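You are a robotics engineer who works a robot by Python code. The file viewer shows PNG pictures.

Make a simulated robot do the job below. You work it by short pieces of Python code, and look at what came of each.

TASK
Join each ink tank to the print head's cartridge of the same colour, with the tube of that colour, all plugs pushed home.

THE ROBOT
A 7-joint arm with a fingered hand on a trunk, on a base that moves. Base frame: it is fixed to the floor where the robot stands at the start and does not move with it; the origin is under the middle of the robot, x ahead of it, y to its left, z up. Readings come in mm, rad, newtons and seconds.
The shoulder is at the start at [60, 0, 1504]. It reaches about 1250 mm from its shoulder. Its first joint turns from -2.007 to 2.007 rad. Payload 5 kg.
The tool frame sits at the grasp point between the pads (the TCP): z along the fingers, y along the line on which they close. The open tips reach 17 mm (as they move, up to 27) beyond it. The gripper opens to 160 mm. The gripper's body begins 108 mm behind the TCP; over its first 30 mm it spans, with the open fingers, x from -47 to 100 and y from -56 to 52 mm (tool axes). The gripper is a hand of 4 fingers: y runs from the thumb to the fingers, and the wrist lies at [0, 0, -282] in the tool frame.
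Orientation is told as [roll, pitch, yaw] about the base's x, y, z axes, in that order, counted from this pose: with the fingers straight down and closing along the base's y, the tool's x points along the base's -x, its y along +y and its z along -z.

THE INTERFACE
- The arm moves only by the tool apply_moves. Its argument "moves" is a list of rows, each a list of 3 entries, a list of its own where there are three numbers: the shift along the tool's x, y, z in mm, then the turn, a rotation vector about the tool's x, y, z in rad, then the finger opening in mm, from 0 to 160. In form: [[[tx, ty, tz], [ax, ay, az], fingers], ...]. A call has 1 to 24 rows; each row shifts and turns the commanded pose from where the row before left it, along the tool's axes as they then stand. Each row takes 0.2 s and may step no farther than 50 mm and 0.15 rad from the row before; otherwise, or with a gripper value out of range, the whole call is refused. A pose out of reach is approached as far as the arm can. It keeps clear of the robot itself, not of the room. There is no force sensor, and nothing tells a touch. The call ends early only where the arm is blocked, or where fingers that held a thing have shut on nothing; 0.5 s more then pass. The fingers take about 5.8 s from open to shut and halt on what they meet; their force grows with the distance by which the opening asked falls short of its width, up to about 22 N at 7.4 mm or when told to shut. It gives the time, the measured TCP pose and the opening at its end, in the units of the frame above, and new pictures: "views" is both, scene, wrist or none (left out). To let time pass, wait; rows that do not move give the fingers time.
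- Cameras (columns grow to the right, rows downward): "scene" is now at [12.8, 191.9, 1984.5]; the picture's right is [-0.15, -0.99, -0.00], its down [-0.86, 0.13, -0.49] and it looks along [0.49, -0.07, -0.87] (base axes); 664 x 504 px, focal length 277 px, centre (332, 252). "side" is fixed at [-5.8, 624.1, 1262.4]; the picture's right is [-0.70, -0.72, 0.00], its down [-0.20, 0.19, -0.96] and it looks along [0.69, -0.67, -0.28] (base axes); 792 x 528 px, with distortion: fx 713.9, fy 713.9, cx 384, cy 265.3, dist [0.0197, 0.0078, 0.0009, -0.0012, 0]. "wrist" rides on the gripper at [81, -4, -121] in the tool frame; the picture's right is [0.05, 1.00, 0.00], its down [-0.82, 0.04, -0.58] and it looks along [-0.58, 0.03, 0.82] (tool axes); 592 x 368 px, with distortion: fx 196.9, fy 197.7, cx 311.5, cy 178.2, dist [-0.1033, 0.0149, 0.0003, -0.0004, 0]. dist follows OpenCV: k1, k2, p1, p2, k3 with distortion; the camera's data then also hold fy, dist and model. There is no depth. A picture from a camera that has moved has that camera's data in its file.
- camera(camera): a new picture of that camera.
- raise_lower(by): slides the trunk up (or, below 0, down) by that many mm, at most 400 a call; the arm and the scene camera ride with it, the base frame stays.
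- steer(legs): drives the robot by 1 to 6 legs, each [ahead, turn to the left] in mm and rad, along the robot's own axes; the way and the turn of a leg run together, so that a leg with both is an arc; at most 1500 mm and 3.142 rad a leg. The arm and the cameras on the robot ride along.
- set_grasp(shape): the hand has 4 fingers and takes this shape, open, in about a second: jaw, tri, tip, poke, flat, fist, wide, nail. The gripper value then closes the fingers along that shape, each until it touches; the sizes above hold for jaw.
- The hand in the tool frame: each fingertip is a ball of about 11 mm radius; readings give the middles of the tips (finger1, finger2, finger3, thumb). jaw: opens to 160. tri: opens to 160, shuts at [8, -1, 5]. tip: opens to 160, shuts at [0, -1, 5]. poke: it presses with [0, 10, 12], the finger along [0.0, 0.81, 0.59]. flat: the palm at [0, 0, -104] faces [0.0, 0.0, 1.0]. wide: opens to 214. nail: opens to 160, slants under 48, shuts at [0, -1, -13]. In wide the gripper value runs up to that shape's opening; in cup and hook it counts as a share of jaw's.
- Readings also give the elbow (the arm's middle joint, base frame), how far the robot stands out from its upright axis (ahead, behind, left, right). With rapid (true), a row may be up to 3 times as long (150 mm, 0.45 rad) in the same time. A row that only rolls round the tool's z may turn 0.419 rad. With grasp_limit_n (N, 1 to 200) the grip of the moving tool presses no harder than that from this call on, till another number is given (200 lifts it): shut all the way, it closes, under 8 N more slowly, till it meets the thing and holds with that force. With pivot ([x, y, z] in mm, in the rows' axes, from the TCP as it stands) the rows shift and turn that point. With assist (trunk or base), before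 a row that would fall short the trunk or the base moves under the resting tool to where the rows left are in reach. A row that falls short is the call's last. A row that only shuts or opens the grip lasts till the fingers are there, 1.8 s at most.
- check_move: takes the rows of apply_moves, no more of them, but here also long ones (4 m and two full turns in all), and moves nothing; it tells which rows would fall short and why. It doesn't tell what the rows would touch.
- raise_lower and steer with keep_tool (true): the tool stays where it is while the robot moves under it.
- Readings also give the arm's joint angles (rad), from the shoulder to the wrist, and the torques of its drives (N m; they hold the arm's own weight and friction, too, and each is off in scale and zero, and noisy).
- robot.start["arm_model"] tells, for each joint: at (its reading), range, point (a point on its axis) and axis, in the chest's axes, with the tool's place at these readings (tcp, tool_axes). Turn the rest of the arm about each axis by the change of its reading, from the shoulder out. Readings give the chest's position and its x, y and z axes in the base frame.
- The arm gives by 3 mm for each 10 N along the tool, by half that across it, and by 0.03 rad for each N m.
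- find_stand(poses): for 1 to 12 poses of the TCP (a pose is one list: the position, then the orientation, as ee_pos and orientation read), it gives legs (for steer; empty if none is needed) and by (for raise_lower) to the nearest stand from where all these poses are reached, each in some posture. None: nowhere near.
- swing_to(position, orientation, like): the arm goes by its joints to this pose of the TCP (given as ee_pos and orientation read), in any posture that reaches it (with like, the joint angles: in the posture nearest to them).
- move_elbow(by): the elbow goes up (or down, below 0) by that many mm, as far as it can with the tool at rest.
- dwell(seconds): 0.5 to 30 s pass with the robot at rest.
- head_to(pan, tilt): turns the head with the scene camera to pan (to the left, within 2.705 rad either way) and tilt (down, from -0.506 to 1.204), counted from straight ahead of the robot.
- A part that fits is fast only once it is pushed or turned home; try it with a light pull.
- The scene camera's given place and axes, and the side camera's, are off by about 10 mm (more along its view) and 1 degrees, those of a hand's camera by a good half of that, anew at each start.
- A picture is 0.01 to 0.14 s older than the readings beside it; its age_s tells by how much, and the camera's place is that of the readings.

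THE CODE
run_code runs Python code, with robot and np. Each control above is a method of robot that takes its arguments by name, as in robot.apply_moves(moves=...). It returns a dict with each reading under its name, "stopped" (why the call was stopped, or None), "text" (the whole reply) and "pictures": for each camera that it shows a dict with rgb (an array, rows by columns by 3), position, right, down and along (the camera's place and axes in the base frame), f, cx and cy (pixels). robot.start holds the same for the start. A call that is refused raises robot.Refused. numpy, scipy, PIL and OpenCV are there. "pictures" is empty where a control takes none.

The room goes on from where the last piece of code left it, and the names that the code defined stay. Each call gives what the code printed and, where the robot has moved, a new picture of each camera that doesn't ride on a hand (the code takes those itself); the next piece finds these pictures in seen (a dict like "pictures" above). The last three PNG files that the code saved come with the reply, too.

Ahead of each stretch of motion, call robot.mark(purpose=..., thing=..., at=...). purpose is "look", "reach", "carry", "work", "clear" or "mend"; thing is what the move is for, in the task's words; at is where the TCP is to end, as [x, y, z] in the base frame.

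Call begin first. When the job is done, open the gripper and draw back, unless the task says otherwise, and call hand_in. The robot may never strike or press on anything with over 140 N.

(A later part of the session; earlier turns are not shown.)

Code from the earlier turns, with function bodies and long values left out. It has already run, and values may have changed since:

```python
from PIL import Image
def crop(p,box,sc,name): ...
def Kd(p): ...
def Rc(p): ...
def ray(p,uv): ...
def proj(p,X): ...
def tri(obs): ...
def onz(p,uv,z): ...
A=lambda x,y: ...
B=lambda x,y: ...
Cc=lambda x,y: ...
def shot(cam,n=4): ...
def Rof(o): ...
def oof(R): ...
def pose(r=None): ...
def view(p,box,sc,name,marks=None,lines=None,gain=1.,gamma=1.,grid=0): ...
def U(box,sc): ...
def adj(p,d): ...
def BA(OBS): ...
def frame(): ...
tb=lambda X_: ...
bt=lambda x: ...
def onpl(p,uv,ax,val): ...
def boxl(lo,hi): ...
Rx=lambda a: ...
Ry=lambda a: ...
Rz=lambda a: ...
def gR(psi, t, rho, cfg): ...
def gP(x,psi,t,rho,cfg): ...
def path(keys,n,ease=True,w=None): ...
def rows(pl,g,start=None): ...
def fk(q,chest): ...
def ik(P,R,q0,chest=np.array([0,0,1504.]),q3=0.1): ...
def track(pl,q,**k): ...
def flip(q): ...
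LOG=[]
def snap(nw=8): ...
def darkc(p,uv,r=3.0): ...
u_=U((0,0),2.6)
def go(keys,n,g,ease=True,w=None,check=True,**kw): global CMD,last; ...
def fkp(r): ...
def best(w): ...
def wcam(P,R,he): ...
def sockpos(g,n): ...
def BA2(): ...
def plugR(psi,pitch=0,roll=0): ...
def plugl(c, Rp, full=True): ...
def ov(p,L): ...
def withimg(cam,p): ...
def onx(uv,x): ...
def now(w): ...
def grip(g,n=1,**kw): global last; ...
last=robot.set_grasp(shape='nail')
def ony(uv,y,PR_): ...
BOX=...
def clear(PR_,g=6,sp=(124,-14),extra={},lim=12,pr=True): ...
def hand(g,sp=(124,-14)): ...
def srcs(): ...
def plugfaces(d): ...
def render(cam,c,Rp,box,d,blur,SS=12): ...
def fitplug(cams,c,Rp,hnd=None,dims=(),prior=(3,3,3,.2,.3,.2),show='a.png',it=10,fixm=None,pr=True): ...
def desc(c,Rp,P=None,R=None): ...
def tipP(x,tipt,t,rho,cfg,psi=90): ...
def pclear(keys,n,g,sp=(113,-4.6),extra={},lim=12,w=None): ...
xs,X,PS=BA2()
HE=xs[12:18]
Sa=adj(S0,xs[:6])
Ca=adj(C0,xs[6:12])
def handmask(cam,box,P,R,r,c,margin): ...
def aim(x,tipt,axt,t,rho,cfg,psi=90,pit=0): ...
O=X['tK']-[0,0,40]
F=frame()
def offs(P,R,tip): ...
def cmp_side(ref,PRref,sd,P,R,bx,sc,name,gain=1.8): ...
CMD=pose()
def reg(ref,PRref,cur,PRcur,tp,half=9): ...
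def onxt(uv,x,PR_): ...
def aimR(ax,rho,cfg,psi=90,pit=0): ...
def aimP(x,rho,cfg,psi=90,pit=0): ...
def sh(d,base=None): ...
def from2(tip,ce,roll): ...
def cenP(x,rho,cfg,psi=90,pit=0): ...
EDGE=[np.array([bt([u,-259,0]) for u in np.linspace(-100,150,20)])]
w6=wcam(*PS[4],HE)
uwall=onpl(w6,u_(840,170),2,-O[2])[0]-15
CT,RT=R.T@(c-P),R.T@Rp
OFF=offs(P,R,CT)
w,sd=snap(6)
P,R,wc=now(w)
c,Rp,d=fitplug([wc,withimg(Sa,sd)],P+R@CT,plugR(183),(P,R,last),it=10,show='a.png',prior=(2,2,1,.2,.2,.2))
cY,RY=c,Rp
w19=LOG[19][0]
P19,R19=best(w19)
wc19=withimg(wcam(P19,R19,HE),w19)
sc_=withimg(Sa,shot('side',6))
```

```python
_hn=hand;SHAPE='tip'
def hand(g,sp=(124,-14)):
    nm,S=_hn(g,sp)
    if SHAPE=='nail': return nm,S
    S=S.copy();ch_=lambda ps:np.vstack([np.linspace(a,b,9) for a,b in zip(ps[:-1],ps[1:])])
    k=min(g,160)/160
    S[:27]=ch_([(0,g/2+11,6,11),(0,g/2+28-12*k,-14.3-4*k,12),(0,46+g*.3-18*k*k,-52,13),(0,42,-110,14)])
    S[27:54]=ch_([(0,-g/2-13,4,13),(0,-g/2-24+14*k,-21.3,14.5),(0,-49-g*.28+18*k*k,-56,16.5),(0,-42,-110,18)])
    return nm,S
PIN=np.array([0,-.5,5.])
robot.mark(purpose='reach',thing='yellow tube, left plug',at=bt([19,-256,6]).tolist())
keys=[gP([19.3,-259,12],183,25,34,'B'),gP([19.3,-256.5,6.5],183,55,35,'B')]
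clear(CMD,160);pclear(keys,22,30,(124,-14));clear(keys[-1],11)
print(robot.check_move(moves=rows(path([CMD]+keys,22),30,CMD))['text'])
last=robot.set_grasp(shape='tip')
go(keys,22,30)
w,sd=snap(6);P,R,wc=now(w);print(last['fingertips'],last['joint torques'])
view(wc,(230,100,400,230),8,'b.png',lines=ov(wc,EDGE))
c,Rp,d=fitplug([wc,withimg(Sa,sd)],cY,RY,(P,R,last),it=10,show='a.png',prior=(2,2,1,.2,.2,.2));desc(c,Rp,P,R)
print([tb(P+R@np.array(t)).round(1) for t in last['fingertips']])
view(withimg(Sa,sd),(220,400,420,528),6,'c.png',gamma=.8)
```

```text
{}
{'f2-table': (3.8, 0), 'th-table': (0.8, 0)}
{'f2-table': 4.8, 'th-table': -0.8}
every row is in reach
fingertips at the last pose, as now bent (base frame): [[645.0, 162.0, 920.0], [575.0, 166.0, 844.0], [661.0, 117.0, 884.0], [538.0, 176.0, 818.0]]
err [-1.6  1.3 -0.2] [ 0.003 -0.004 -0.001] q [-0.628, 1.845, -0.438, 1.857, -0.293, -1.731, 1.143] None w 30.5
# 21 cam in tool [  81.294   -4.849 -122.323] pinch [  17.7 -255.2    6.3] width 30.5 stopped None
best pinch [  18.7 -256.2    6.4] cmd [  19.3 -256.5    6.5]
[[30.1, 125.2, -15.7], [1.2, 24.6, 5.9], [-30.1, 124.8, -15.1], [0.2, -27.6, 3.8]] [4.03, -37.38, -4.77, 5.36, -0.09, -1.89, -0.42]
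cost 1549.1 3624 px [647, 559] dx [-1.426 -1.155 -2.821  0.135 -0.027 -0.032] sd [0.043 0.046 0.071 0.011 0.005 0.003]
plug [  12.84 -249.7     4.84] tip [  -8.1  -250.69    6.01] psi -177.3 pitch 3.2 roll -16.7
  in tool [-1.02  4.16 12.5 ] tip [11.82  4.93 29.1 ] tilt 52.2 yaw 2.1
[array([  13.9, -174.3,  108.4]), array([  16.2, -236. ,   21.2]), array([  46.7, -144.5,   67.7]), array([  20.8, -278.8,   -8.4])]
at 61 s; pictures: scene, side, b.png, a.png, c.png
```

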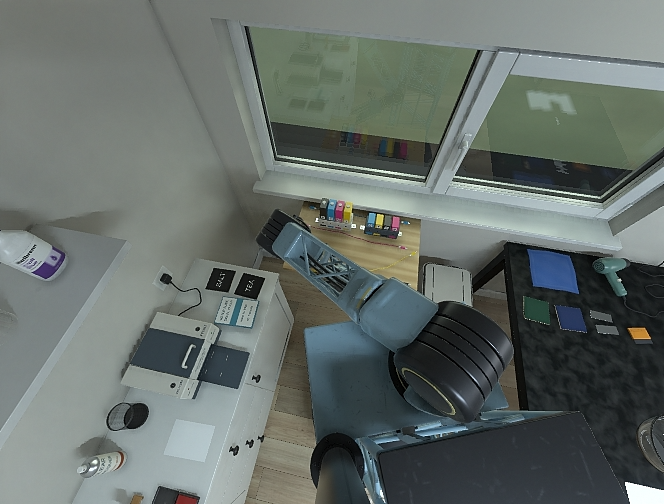

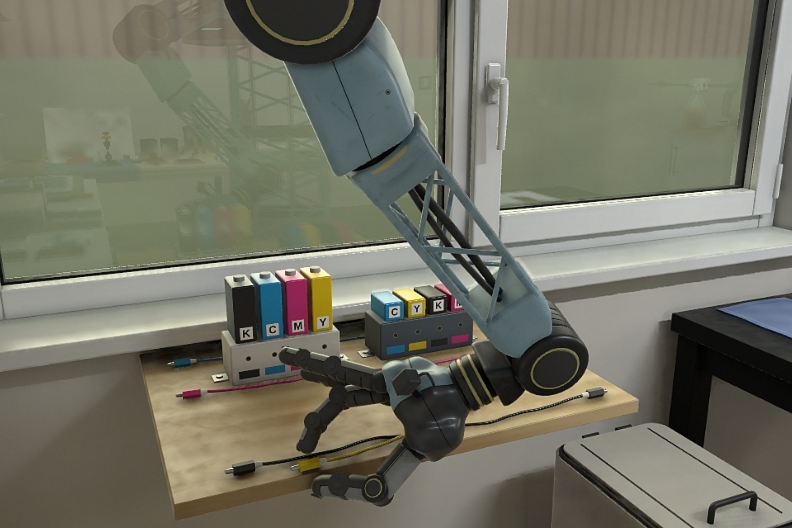

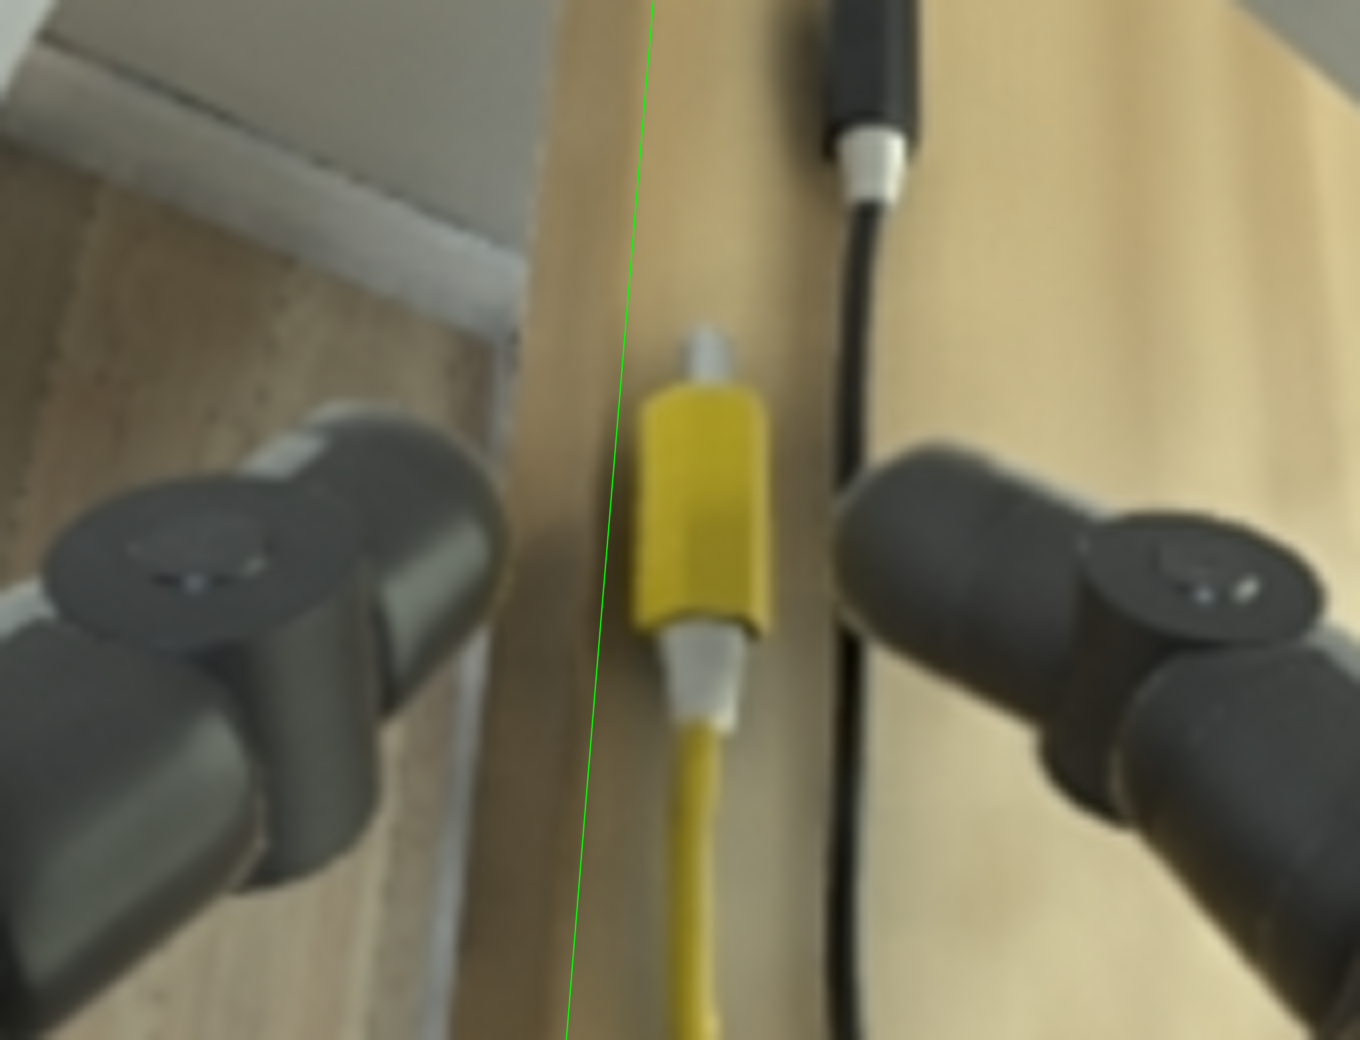

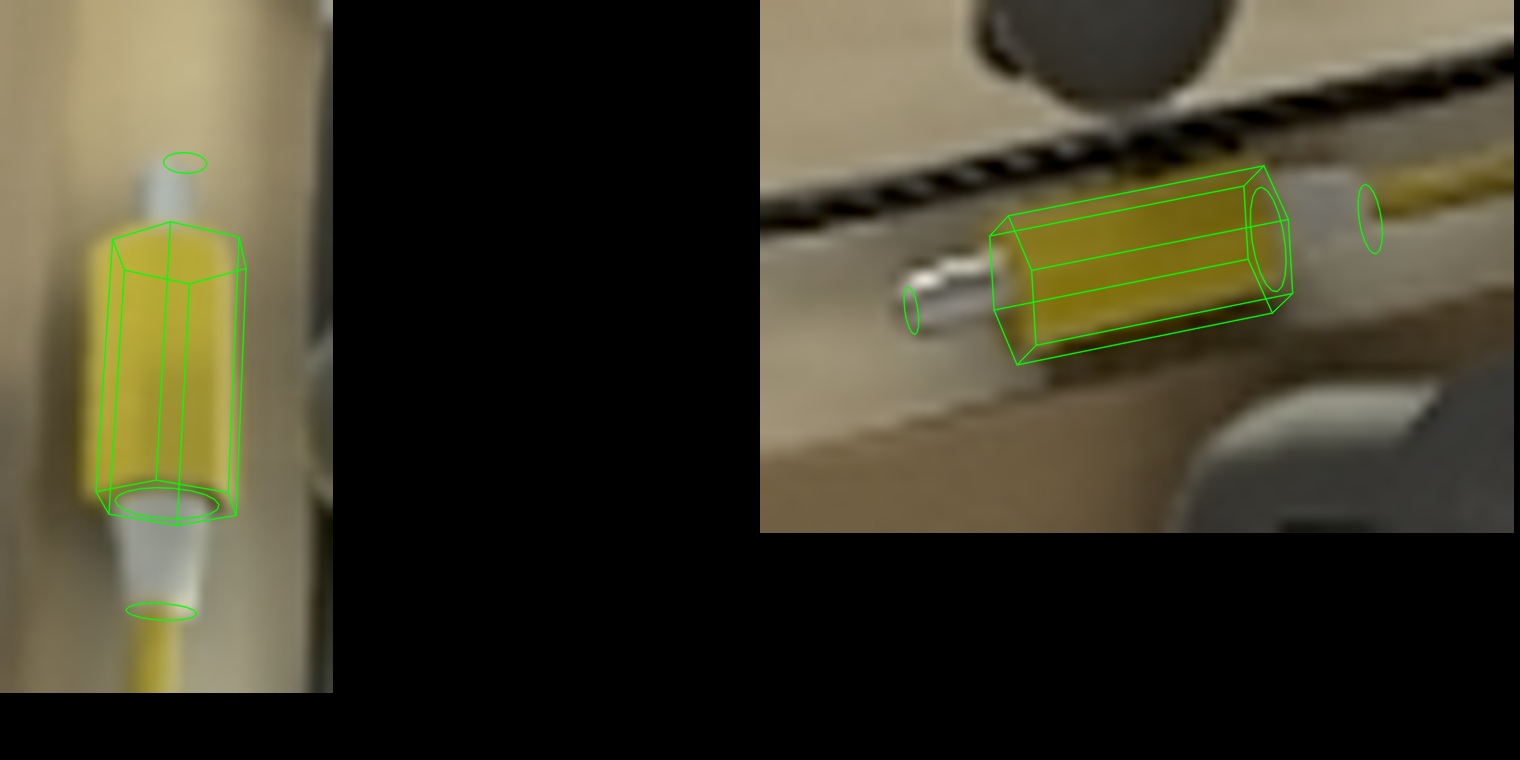

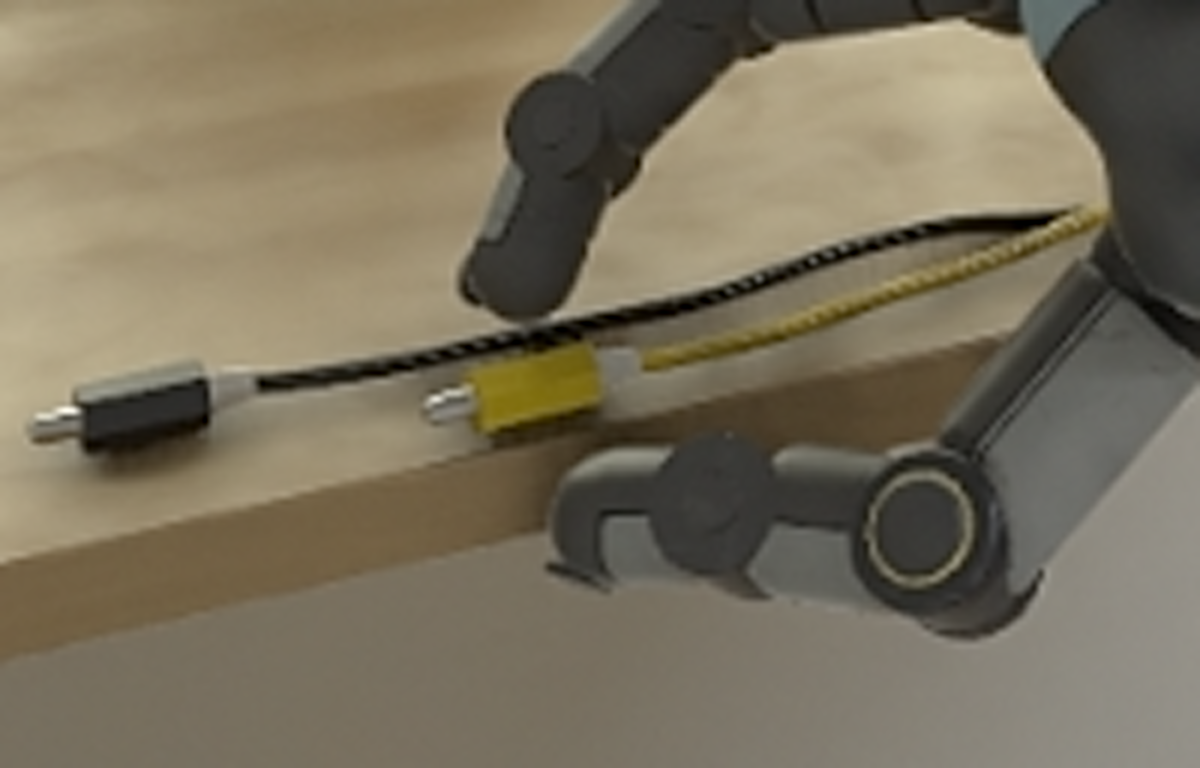

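```python
go([sh([0,-.8,0])],3,15)
w,sd=snap(6);P,R,wc=now(w);print(last['fingertips'],last['joint torques'])
ZT=(275,125,350,205)
view(wc,ZT,14,'b.png',gamma=.8)
for r0 in(-25,-55):
    c,Rp,d=fitplug([wc],bt([12.5,-256.5,6.3]),plugR(184,0,r0),(P,R,last),it=10,show='a.png',prior=(2,2,1,.3,.1,.2));desc(c,Rp,P,R)
print([tb(P+R@np.array(t)).round(1) for t in last['fingertips']])
view(withimg(Sa,sd),(280,435,350,500),16,'c.png',gamma=.7)
```

```text
err [-0.2  1.8  0.3] [ 0.002 -0.005 -0.   ] q [-0.628, 1.847, -0.438, 1.859, -0.293, -1.733, 1.141] None w 15.1
# 22 cam in tool [  83.077   -6.954 -122.564] pinch [  19.1 -255.5    6.8] width 15.1 stopped None
best pinch [  20.  -257.7    6.5] cmd [  19.3 -257.3    6.5]
[[30.1, 122.3, -12.8], [-0.2, 18.7, 6.4], [-30.1, 124.8, -15.1], [-0.2, -21.0, 3.6]] [4.01, -37.04, -4.95, 5.11, -0.1, -1.86, -0.61]
cost 471.4 2421 px [805] dx [-1.331 -1.528 -4.154  0.199 -0.123  0.047] sd [0.155 0.078 0.287 0.022 0.01  0.005]
plug [  13.61 -253.27    3.18] tip [  -7.04 -256.5     5.28] psi -171.1 pitch 5.7 roll -13.8
  in tool [-0.89  1.45 13.21] tip [13.53  0.92 28.46] tilt 46.6 yaw -1.5
cost 496.5 2445 px [813] dx [-1.843  1.087 -3.35  -0.132 -0.099 -0.022] sd [0.098 0.065 0.167 0.018 0.009 0.005]
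plug [  14.19 -254.26    3.49] tip [  -6.54 -257.25    4.97] psi -171.8 pitch 4.0 roll -62.4
  in tool [-0.52  0.8  12.3 ] tip [13.43  0.11 27.98] tilt 48.3 yaw -1.9
[array([  12.9, -177.4,  105.6]), array([  18.1, -241.5,   16.8]), array([  48. , -146. ,   67.9]), array([  22.2, -274.8,   -4.7])]
at 64 s; pictures: scene, side, b.png, a.png, c.png
```

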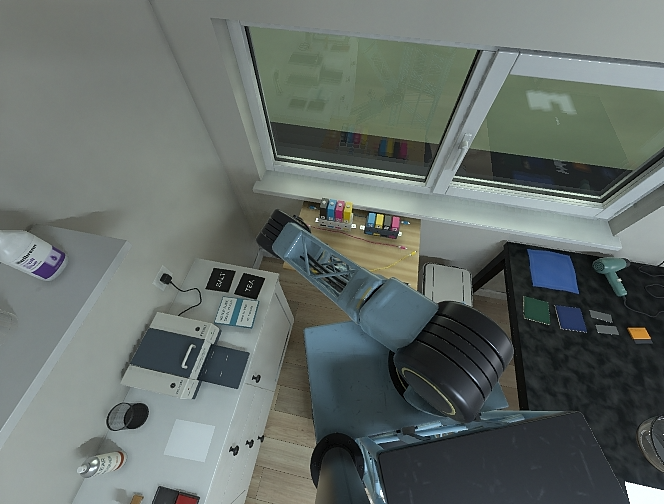

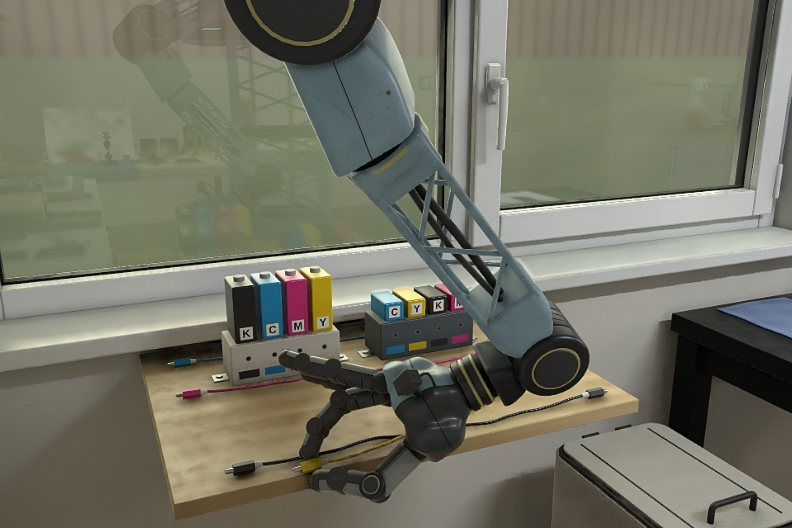

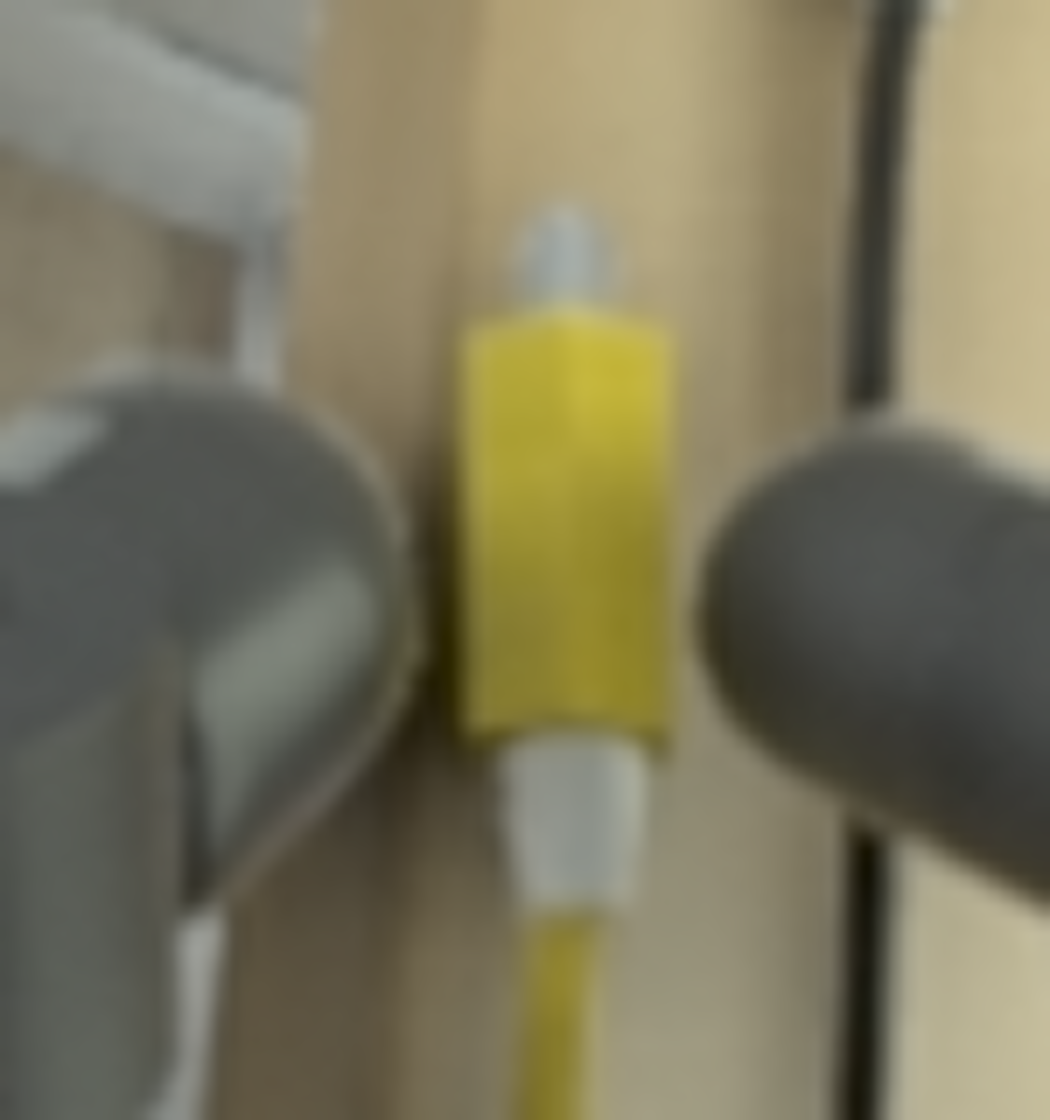

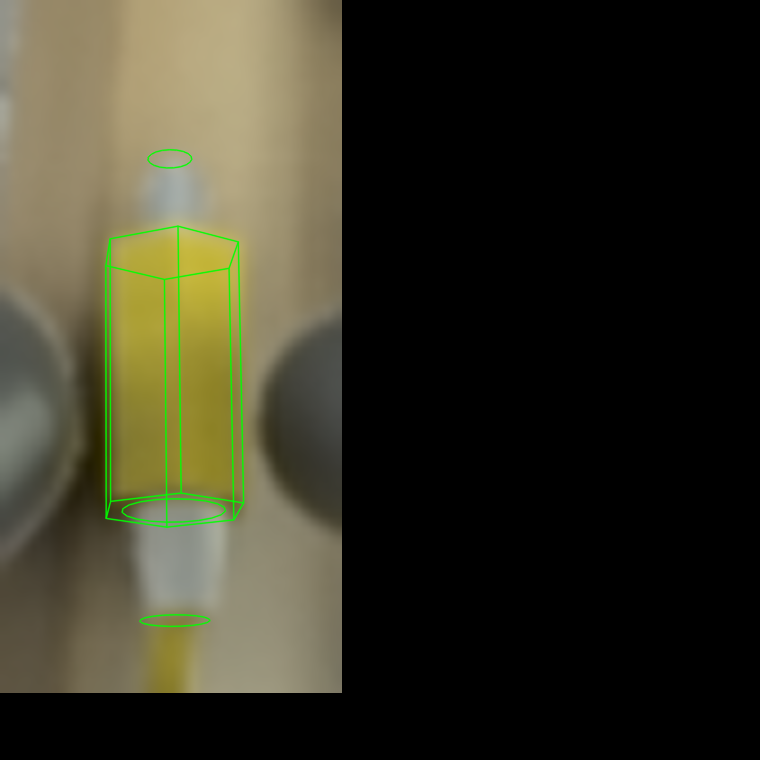

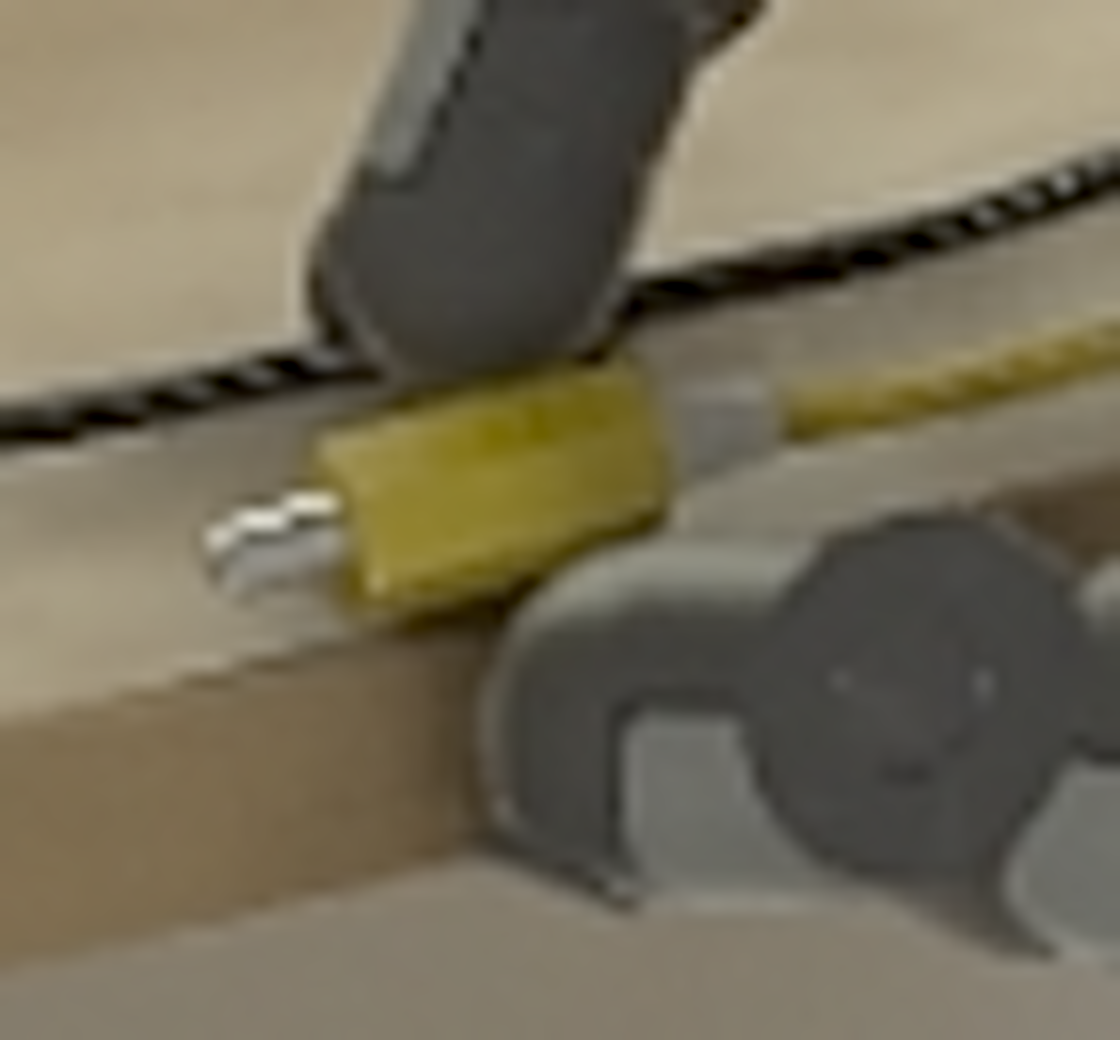

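```python
c,Rp,d=fitplug([wc],bt([13,-256,5.5]),plugR(186,0,0),(P,R,last),it=10,show=None,prior=(2,2,3,.3,.005,.2));desc(c,Rp,P,R)
cs,Rs,d=fitplug([withimg(Sa,sd)],bt([12,-256,6.5]),plugR(186,0,0),(P,R,last),it=10,show='a.png',prior=(2,2,.1,.3,.005,.2));desc(cs,Rs,P,R)
f=U((280,435),16);ft=np.array(last['fingertips'])
print(proj(Sa,P+np.array([[0,18.5,6.2],[0,-20.8,3.8]])@R.T),f(478,243),f(655,712))
def axoff(c,Rp,P,R):
    ft=np.array(last['fingertips']);m=np.array([0,(ft[1,1]+ft[3,1])/2+1,5.1]);a=R.T@Rp[:,0];d=R.T@(c-P)-m
    up=np.cross(a,[0,1,0]);up/=np.linalg.norm(up);up*=-np.sign(up[2])
    print('  pinch is %.1f behind the middle; plug axis %.1f deeper (+) than the pads; side %.1f'%(d@a,d@up,d[1]))
axoff(c,Rp,P,R);axoff(cs,Rs,P,R)
```

```text
cost 492.1 2445 px [813] dx [-2.499 -0.492 -0.206 -0.097 -0.007 -0.006] sd [0.08  0.102 0.128 0.01  0.004 0.004]
plug [  15.43 -255.25    5.29] tip [  -5.46 -257.32    5.45] psi -174.3 pitch 0.4 roll -5.6
  in tool [ 0.49  0.97 10.12] tip [13.19  0.28 26.84] tilt 52.7 yaw -1.9
cost 971.3 1464 px [486] dx [-0.589 -0.311 -0.008 -0.073 -0.007  0.013] sd [0.099 0.171 0.097 0.017 0.004 0.007]
plug [  12.55 -255.63    6.49] tip [  -8.3  -258.1     6.64] psi -173.2 pitch 0.4 roll -4.2
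  in tool [ 3.07  1.47 11.84] tip [15.94  0.44 28.41] tilt 52.1 yaw -2.8
[[310.973 451.075]
 [323.465 481.692]] (309.375, 449.6875) (320.4375, 479.0)
  pinch is 4.3 behind the middle; plug axis -2.6 deeper (+) than the pads; side 1.1
  pinch is 7.1 behind the middle; plug axis -1.7 deeper (+) than the pads; side 1.6
at 64 s; pictures: a.png
```

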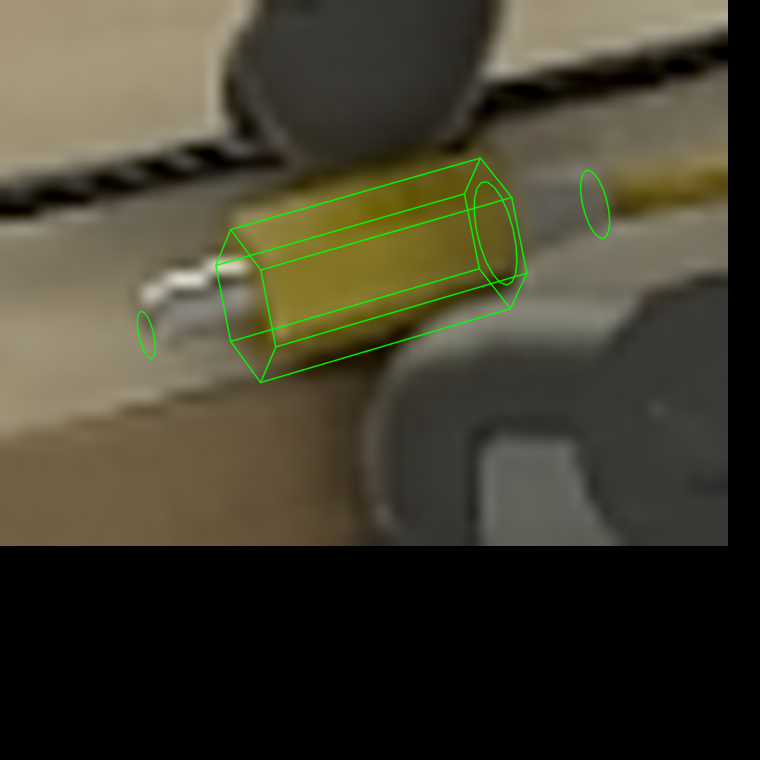

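```python
b=sh([2.3,0,-1.5])
go([b,b],4,[15,15,7.5,7.5],ease=False,w=[1,3])
w,sd=snap(8);P,R,wc=now(w);print(last['fingertips'],last['joint torques'])
view(wc,ZT,14,'b.png',gamma=.8)
c,Rp,d=fitplug([wc],c+F@[0,-2,0],Rp,(P,R,last),it=10,show='a.png',prior=(2,2,3,.3,.02,.2));desc(c,Rp,P,R);axoff(c,Rp,P,R)
view(withimg(Sa,sd),(280,435,350,500),16,'c.png',gamma=.7)
```

```text
err [-0.5  0.9  1.2] [-0.    -0.005  0.001] q [-0.627, 1.848, -0.438, 1.855, -0.295, -1.733, 1.141] None w 11.6
# 23 cam in tool [  81.582   -4.658 -120.7  ] pinch [  21.1 -256.4    6.2] width 11.6 stopped None
best pinch [  20.8 -257.2    5.8] cmd [  21.6 -257.3    5. ]
[[30.1, 103.3, 1.9], [-0.1, 14.4, 5.3], [-29.5, 105.6, 0.4], [0.7, -17.3, 2.6]] [3.55, -37.16, -4.96, 4.84, 0.23, -1.87, -0.59]
cost 492.5 2403 px [799] dx [ 0.302 -0.047 -0.393  0.013 -0.024  0.012] sd [0.106 0.12  0.178 0.016 0.007 0.006]
plug [  15.12 -257.19    4.91] tip [  -5.74 -259.55    5.54] psi -173.5 pitch 1.7 roll -4.9
  in tool [ 2.57 -0.76 10.13] tip [15.69 -1.43 26.52] tilt 51.3 yaw -1.8
  pinch is 5.5 behind the middle; plug axis -1.1 deeper (+) than the pads; side -0.3
at 65 s; pictures: scene, side, b.png, a.png, c.png
```

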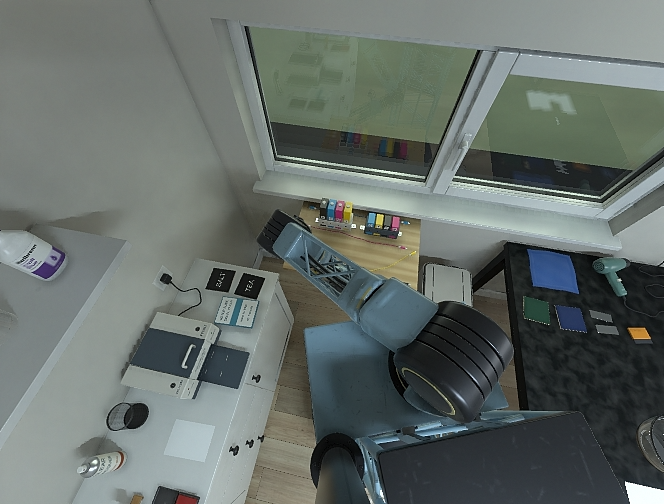

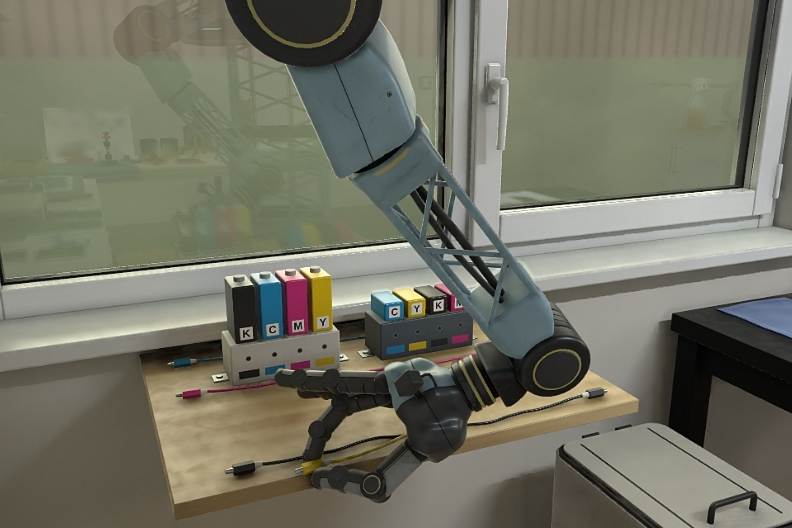

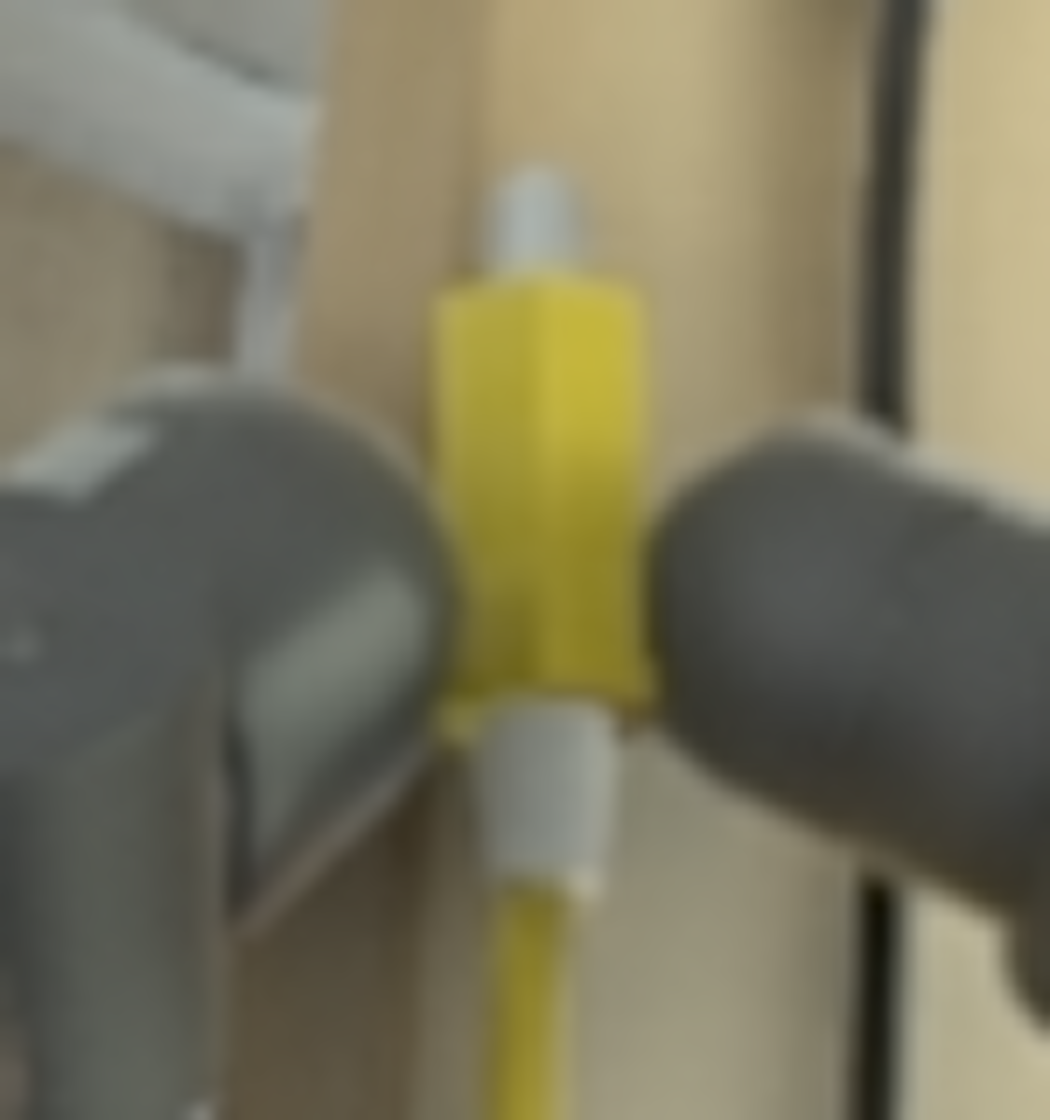

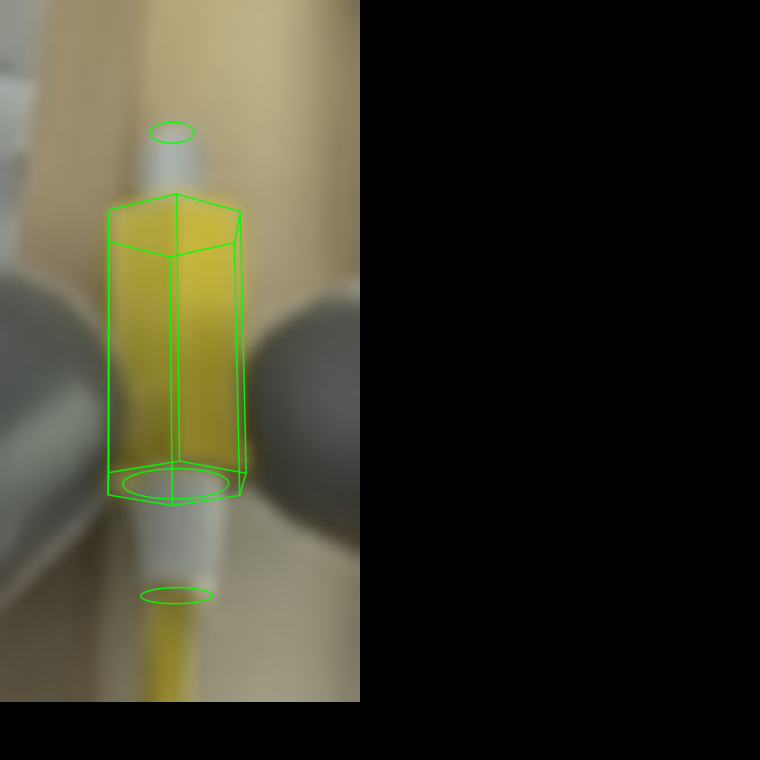

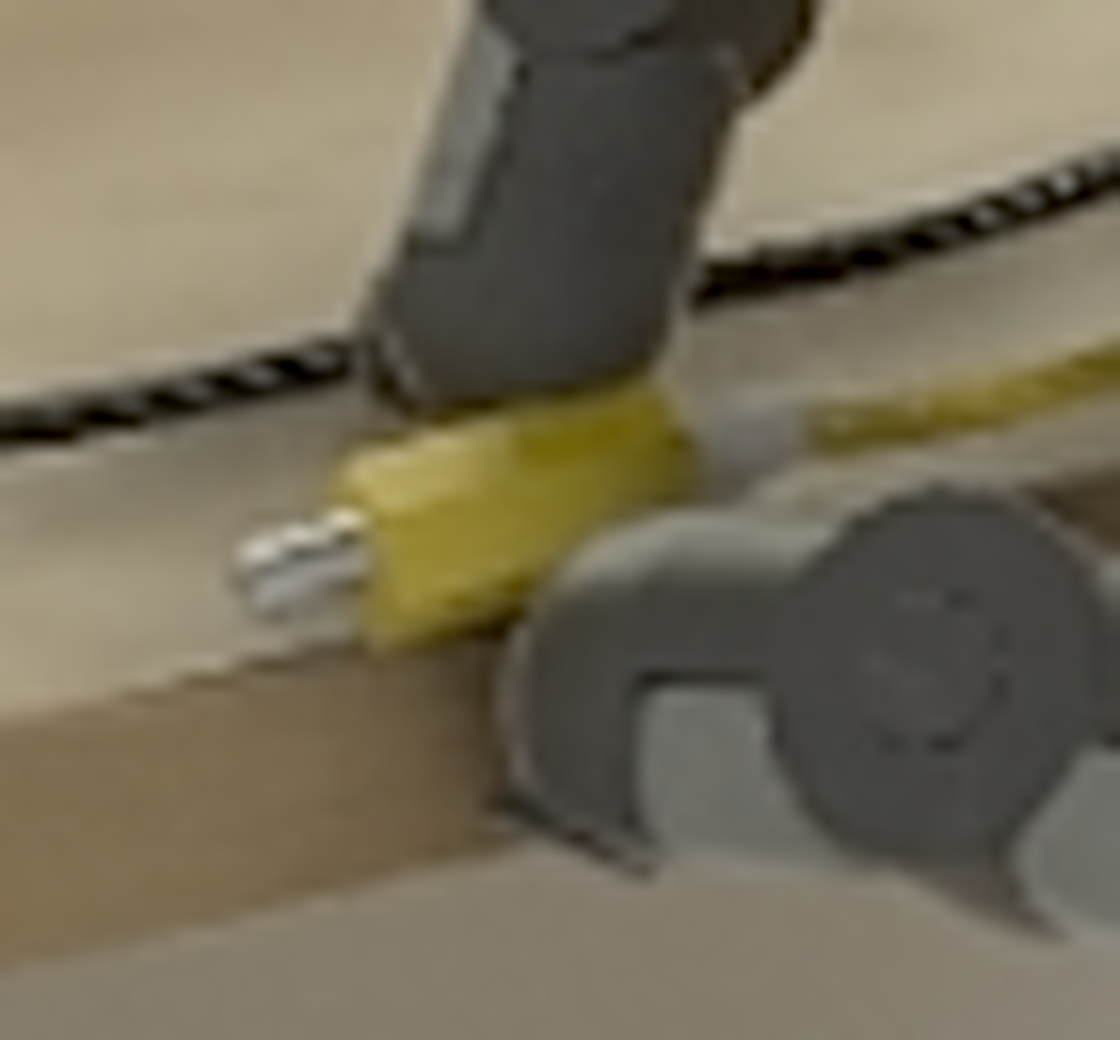

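```python
CT,RT=R.T@(c-P),R.T@Rp
robot.mark(purpose='carry',thing='yellow tube, left plug',at=bt([113.7,-40,42]).tolist())
keys=[cenP([17,-256,35],35,'B',183,3),cenP([75,-115,52],35,'B',135,2)]
pclear(keys,12,9,(103,2));G=7.5
go(keys,12,G)
w,sd=snap(8);P,R,wc=now(w);print(last['fingertips'],last['joint torques'])
view(wc,ZT,14,'b.png',gamma=.8)
c,Rp,d=fitplug([wc],P+R@CT,R@RT,(P,R,last),it=12,show='a.png',prior=(2,2,2,.3,.2,.2));desc(c,Rp,P,R);axoff(c,Rp,P,R)
def sideview(sd,c,Rp,name='c.png',h=30,sc=18,**k):
    q=proj(Sa,c)[0];view(withimg(Sa,sd),(q[0]-h,q[1]-h,q[0]+h,q[1]+h),sc,name,gamma=.7,lines=ov(Sa,plugl(c,Rp)),**k);return U([int(round(q[0]-h)),int(round(q[1]-h))],sc)
fs=sideview(sd,c,Rp)
```

```text
{'th-table': (3.0, 0)}
err [-1.   0.7  0.3] [0.002 0.003 0.001] q [-0.403, 1.609, -0.131, 1.915, 0.316, -1.393, 1.143] None w 10.5
# 24 cam in tool [  80.708   -6.014 -122.307] pinch [  77.6 -118.7   53.1] width 10.5 stopped None
best pinch [  77.5 -120.    53. ] cmd [  78.6 -119.4   52.8]
[[30.0, 108.4, -1.1], [0.1, 14.1, 5.8], [-29.5, 94.2, 3.8], [0.5, -16.1, 3.3]] [2.92, -40.5, -0.63, 3.14, 0.1, -2.0, -0.49]
cost 416.1 2301 px [765] dx [ 0.454 -0.329  0.013  0.008  0.014  0.008] sd [0.125 0.147 0.218 0.009 0.007 0.005]
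plug [  73.88 -115.04   52.25] tip [  58.91 -100.32   52.73] psi 135.5 pitch 1.3 roll -4.3
  in tool [ 2.74 -0.48 10.59] tip [15.72 -1.45 27.07] tilt 51.7 yaw -2.6
  pinch is 6.0 behind the middle; plug axis -1.2 deeper (+) than the pads; side -0.5
at 68 s; pictures: scene, side, b.png, a.png, c.png
```

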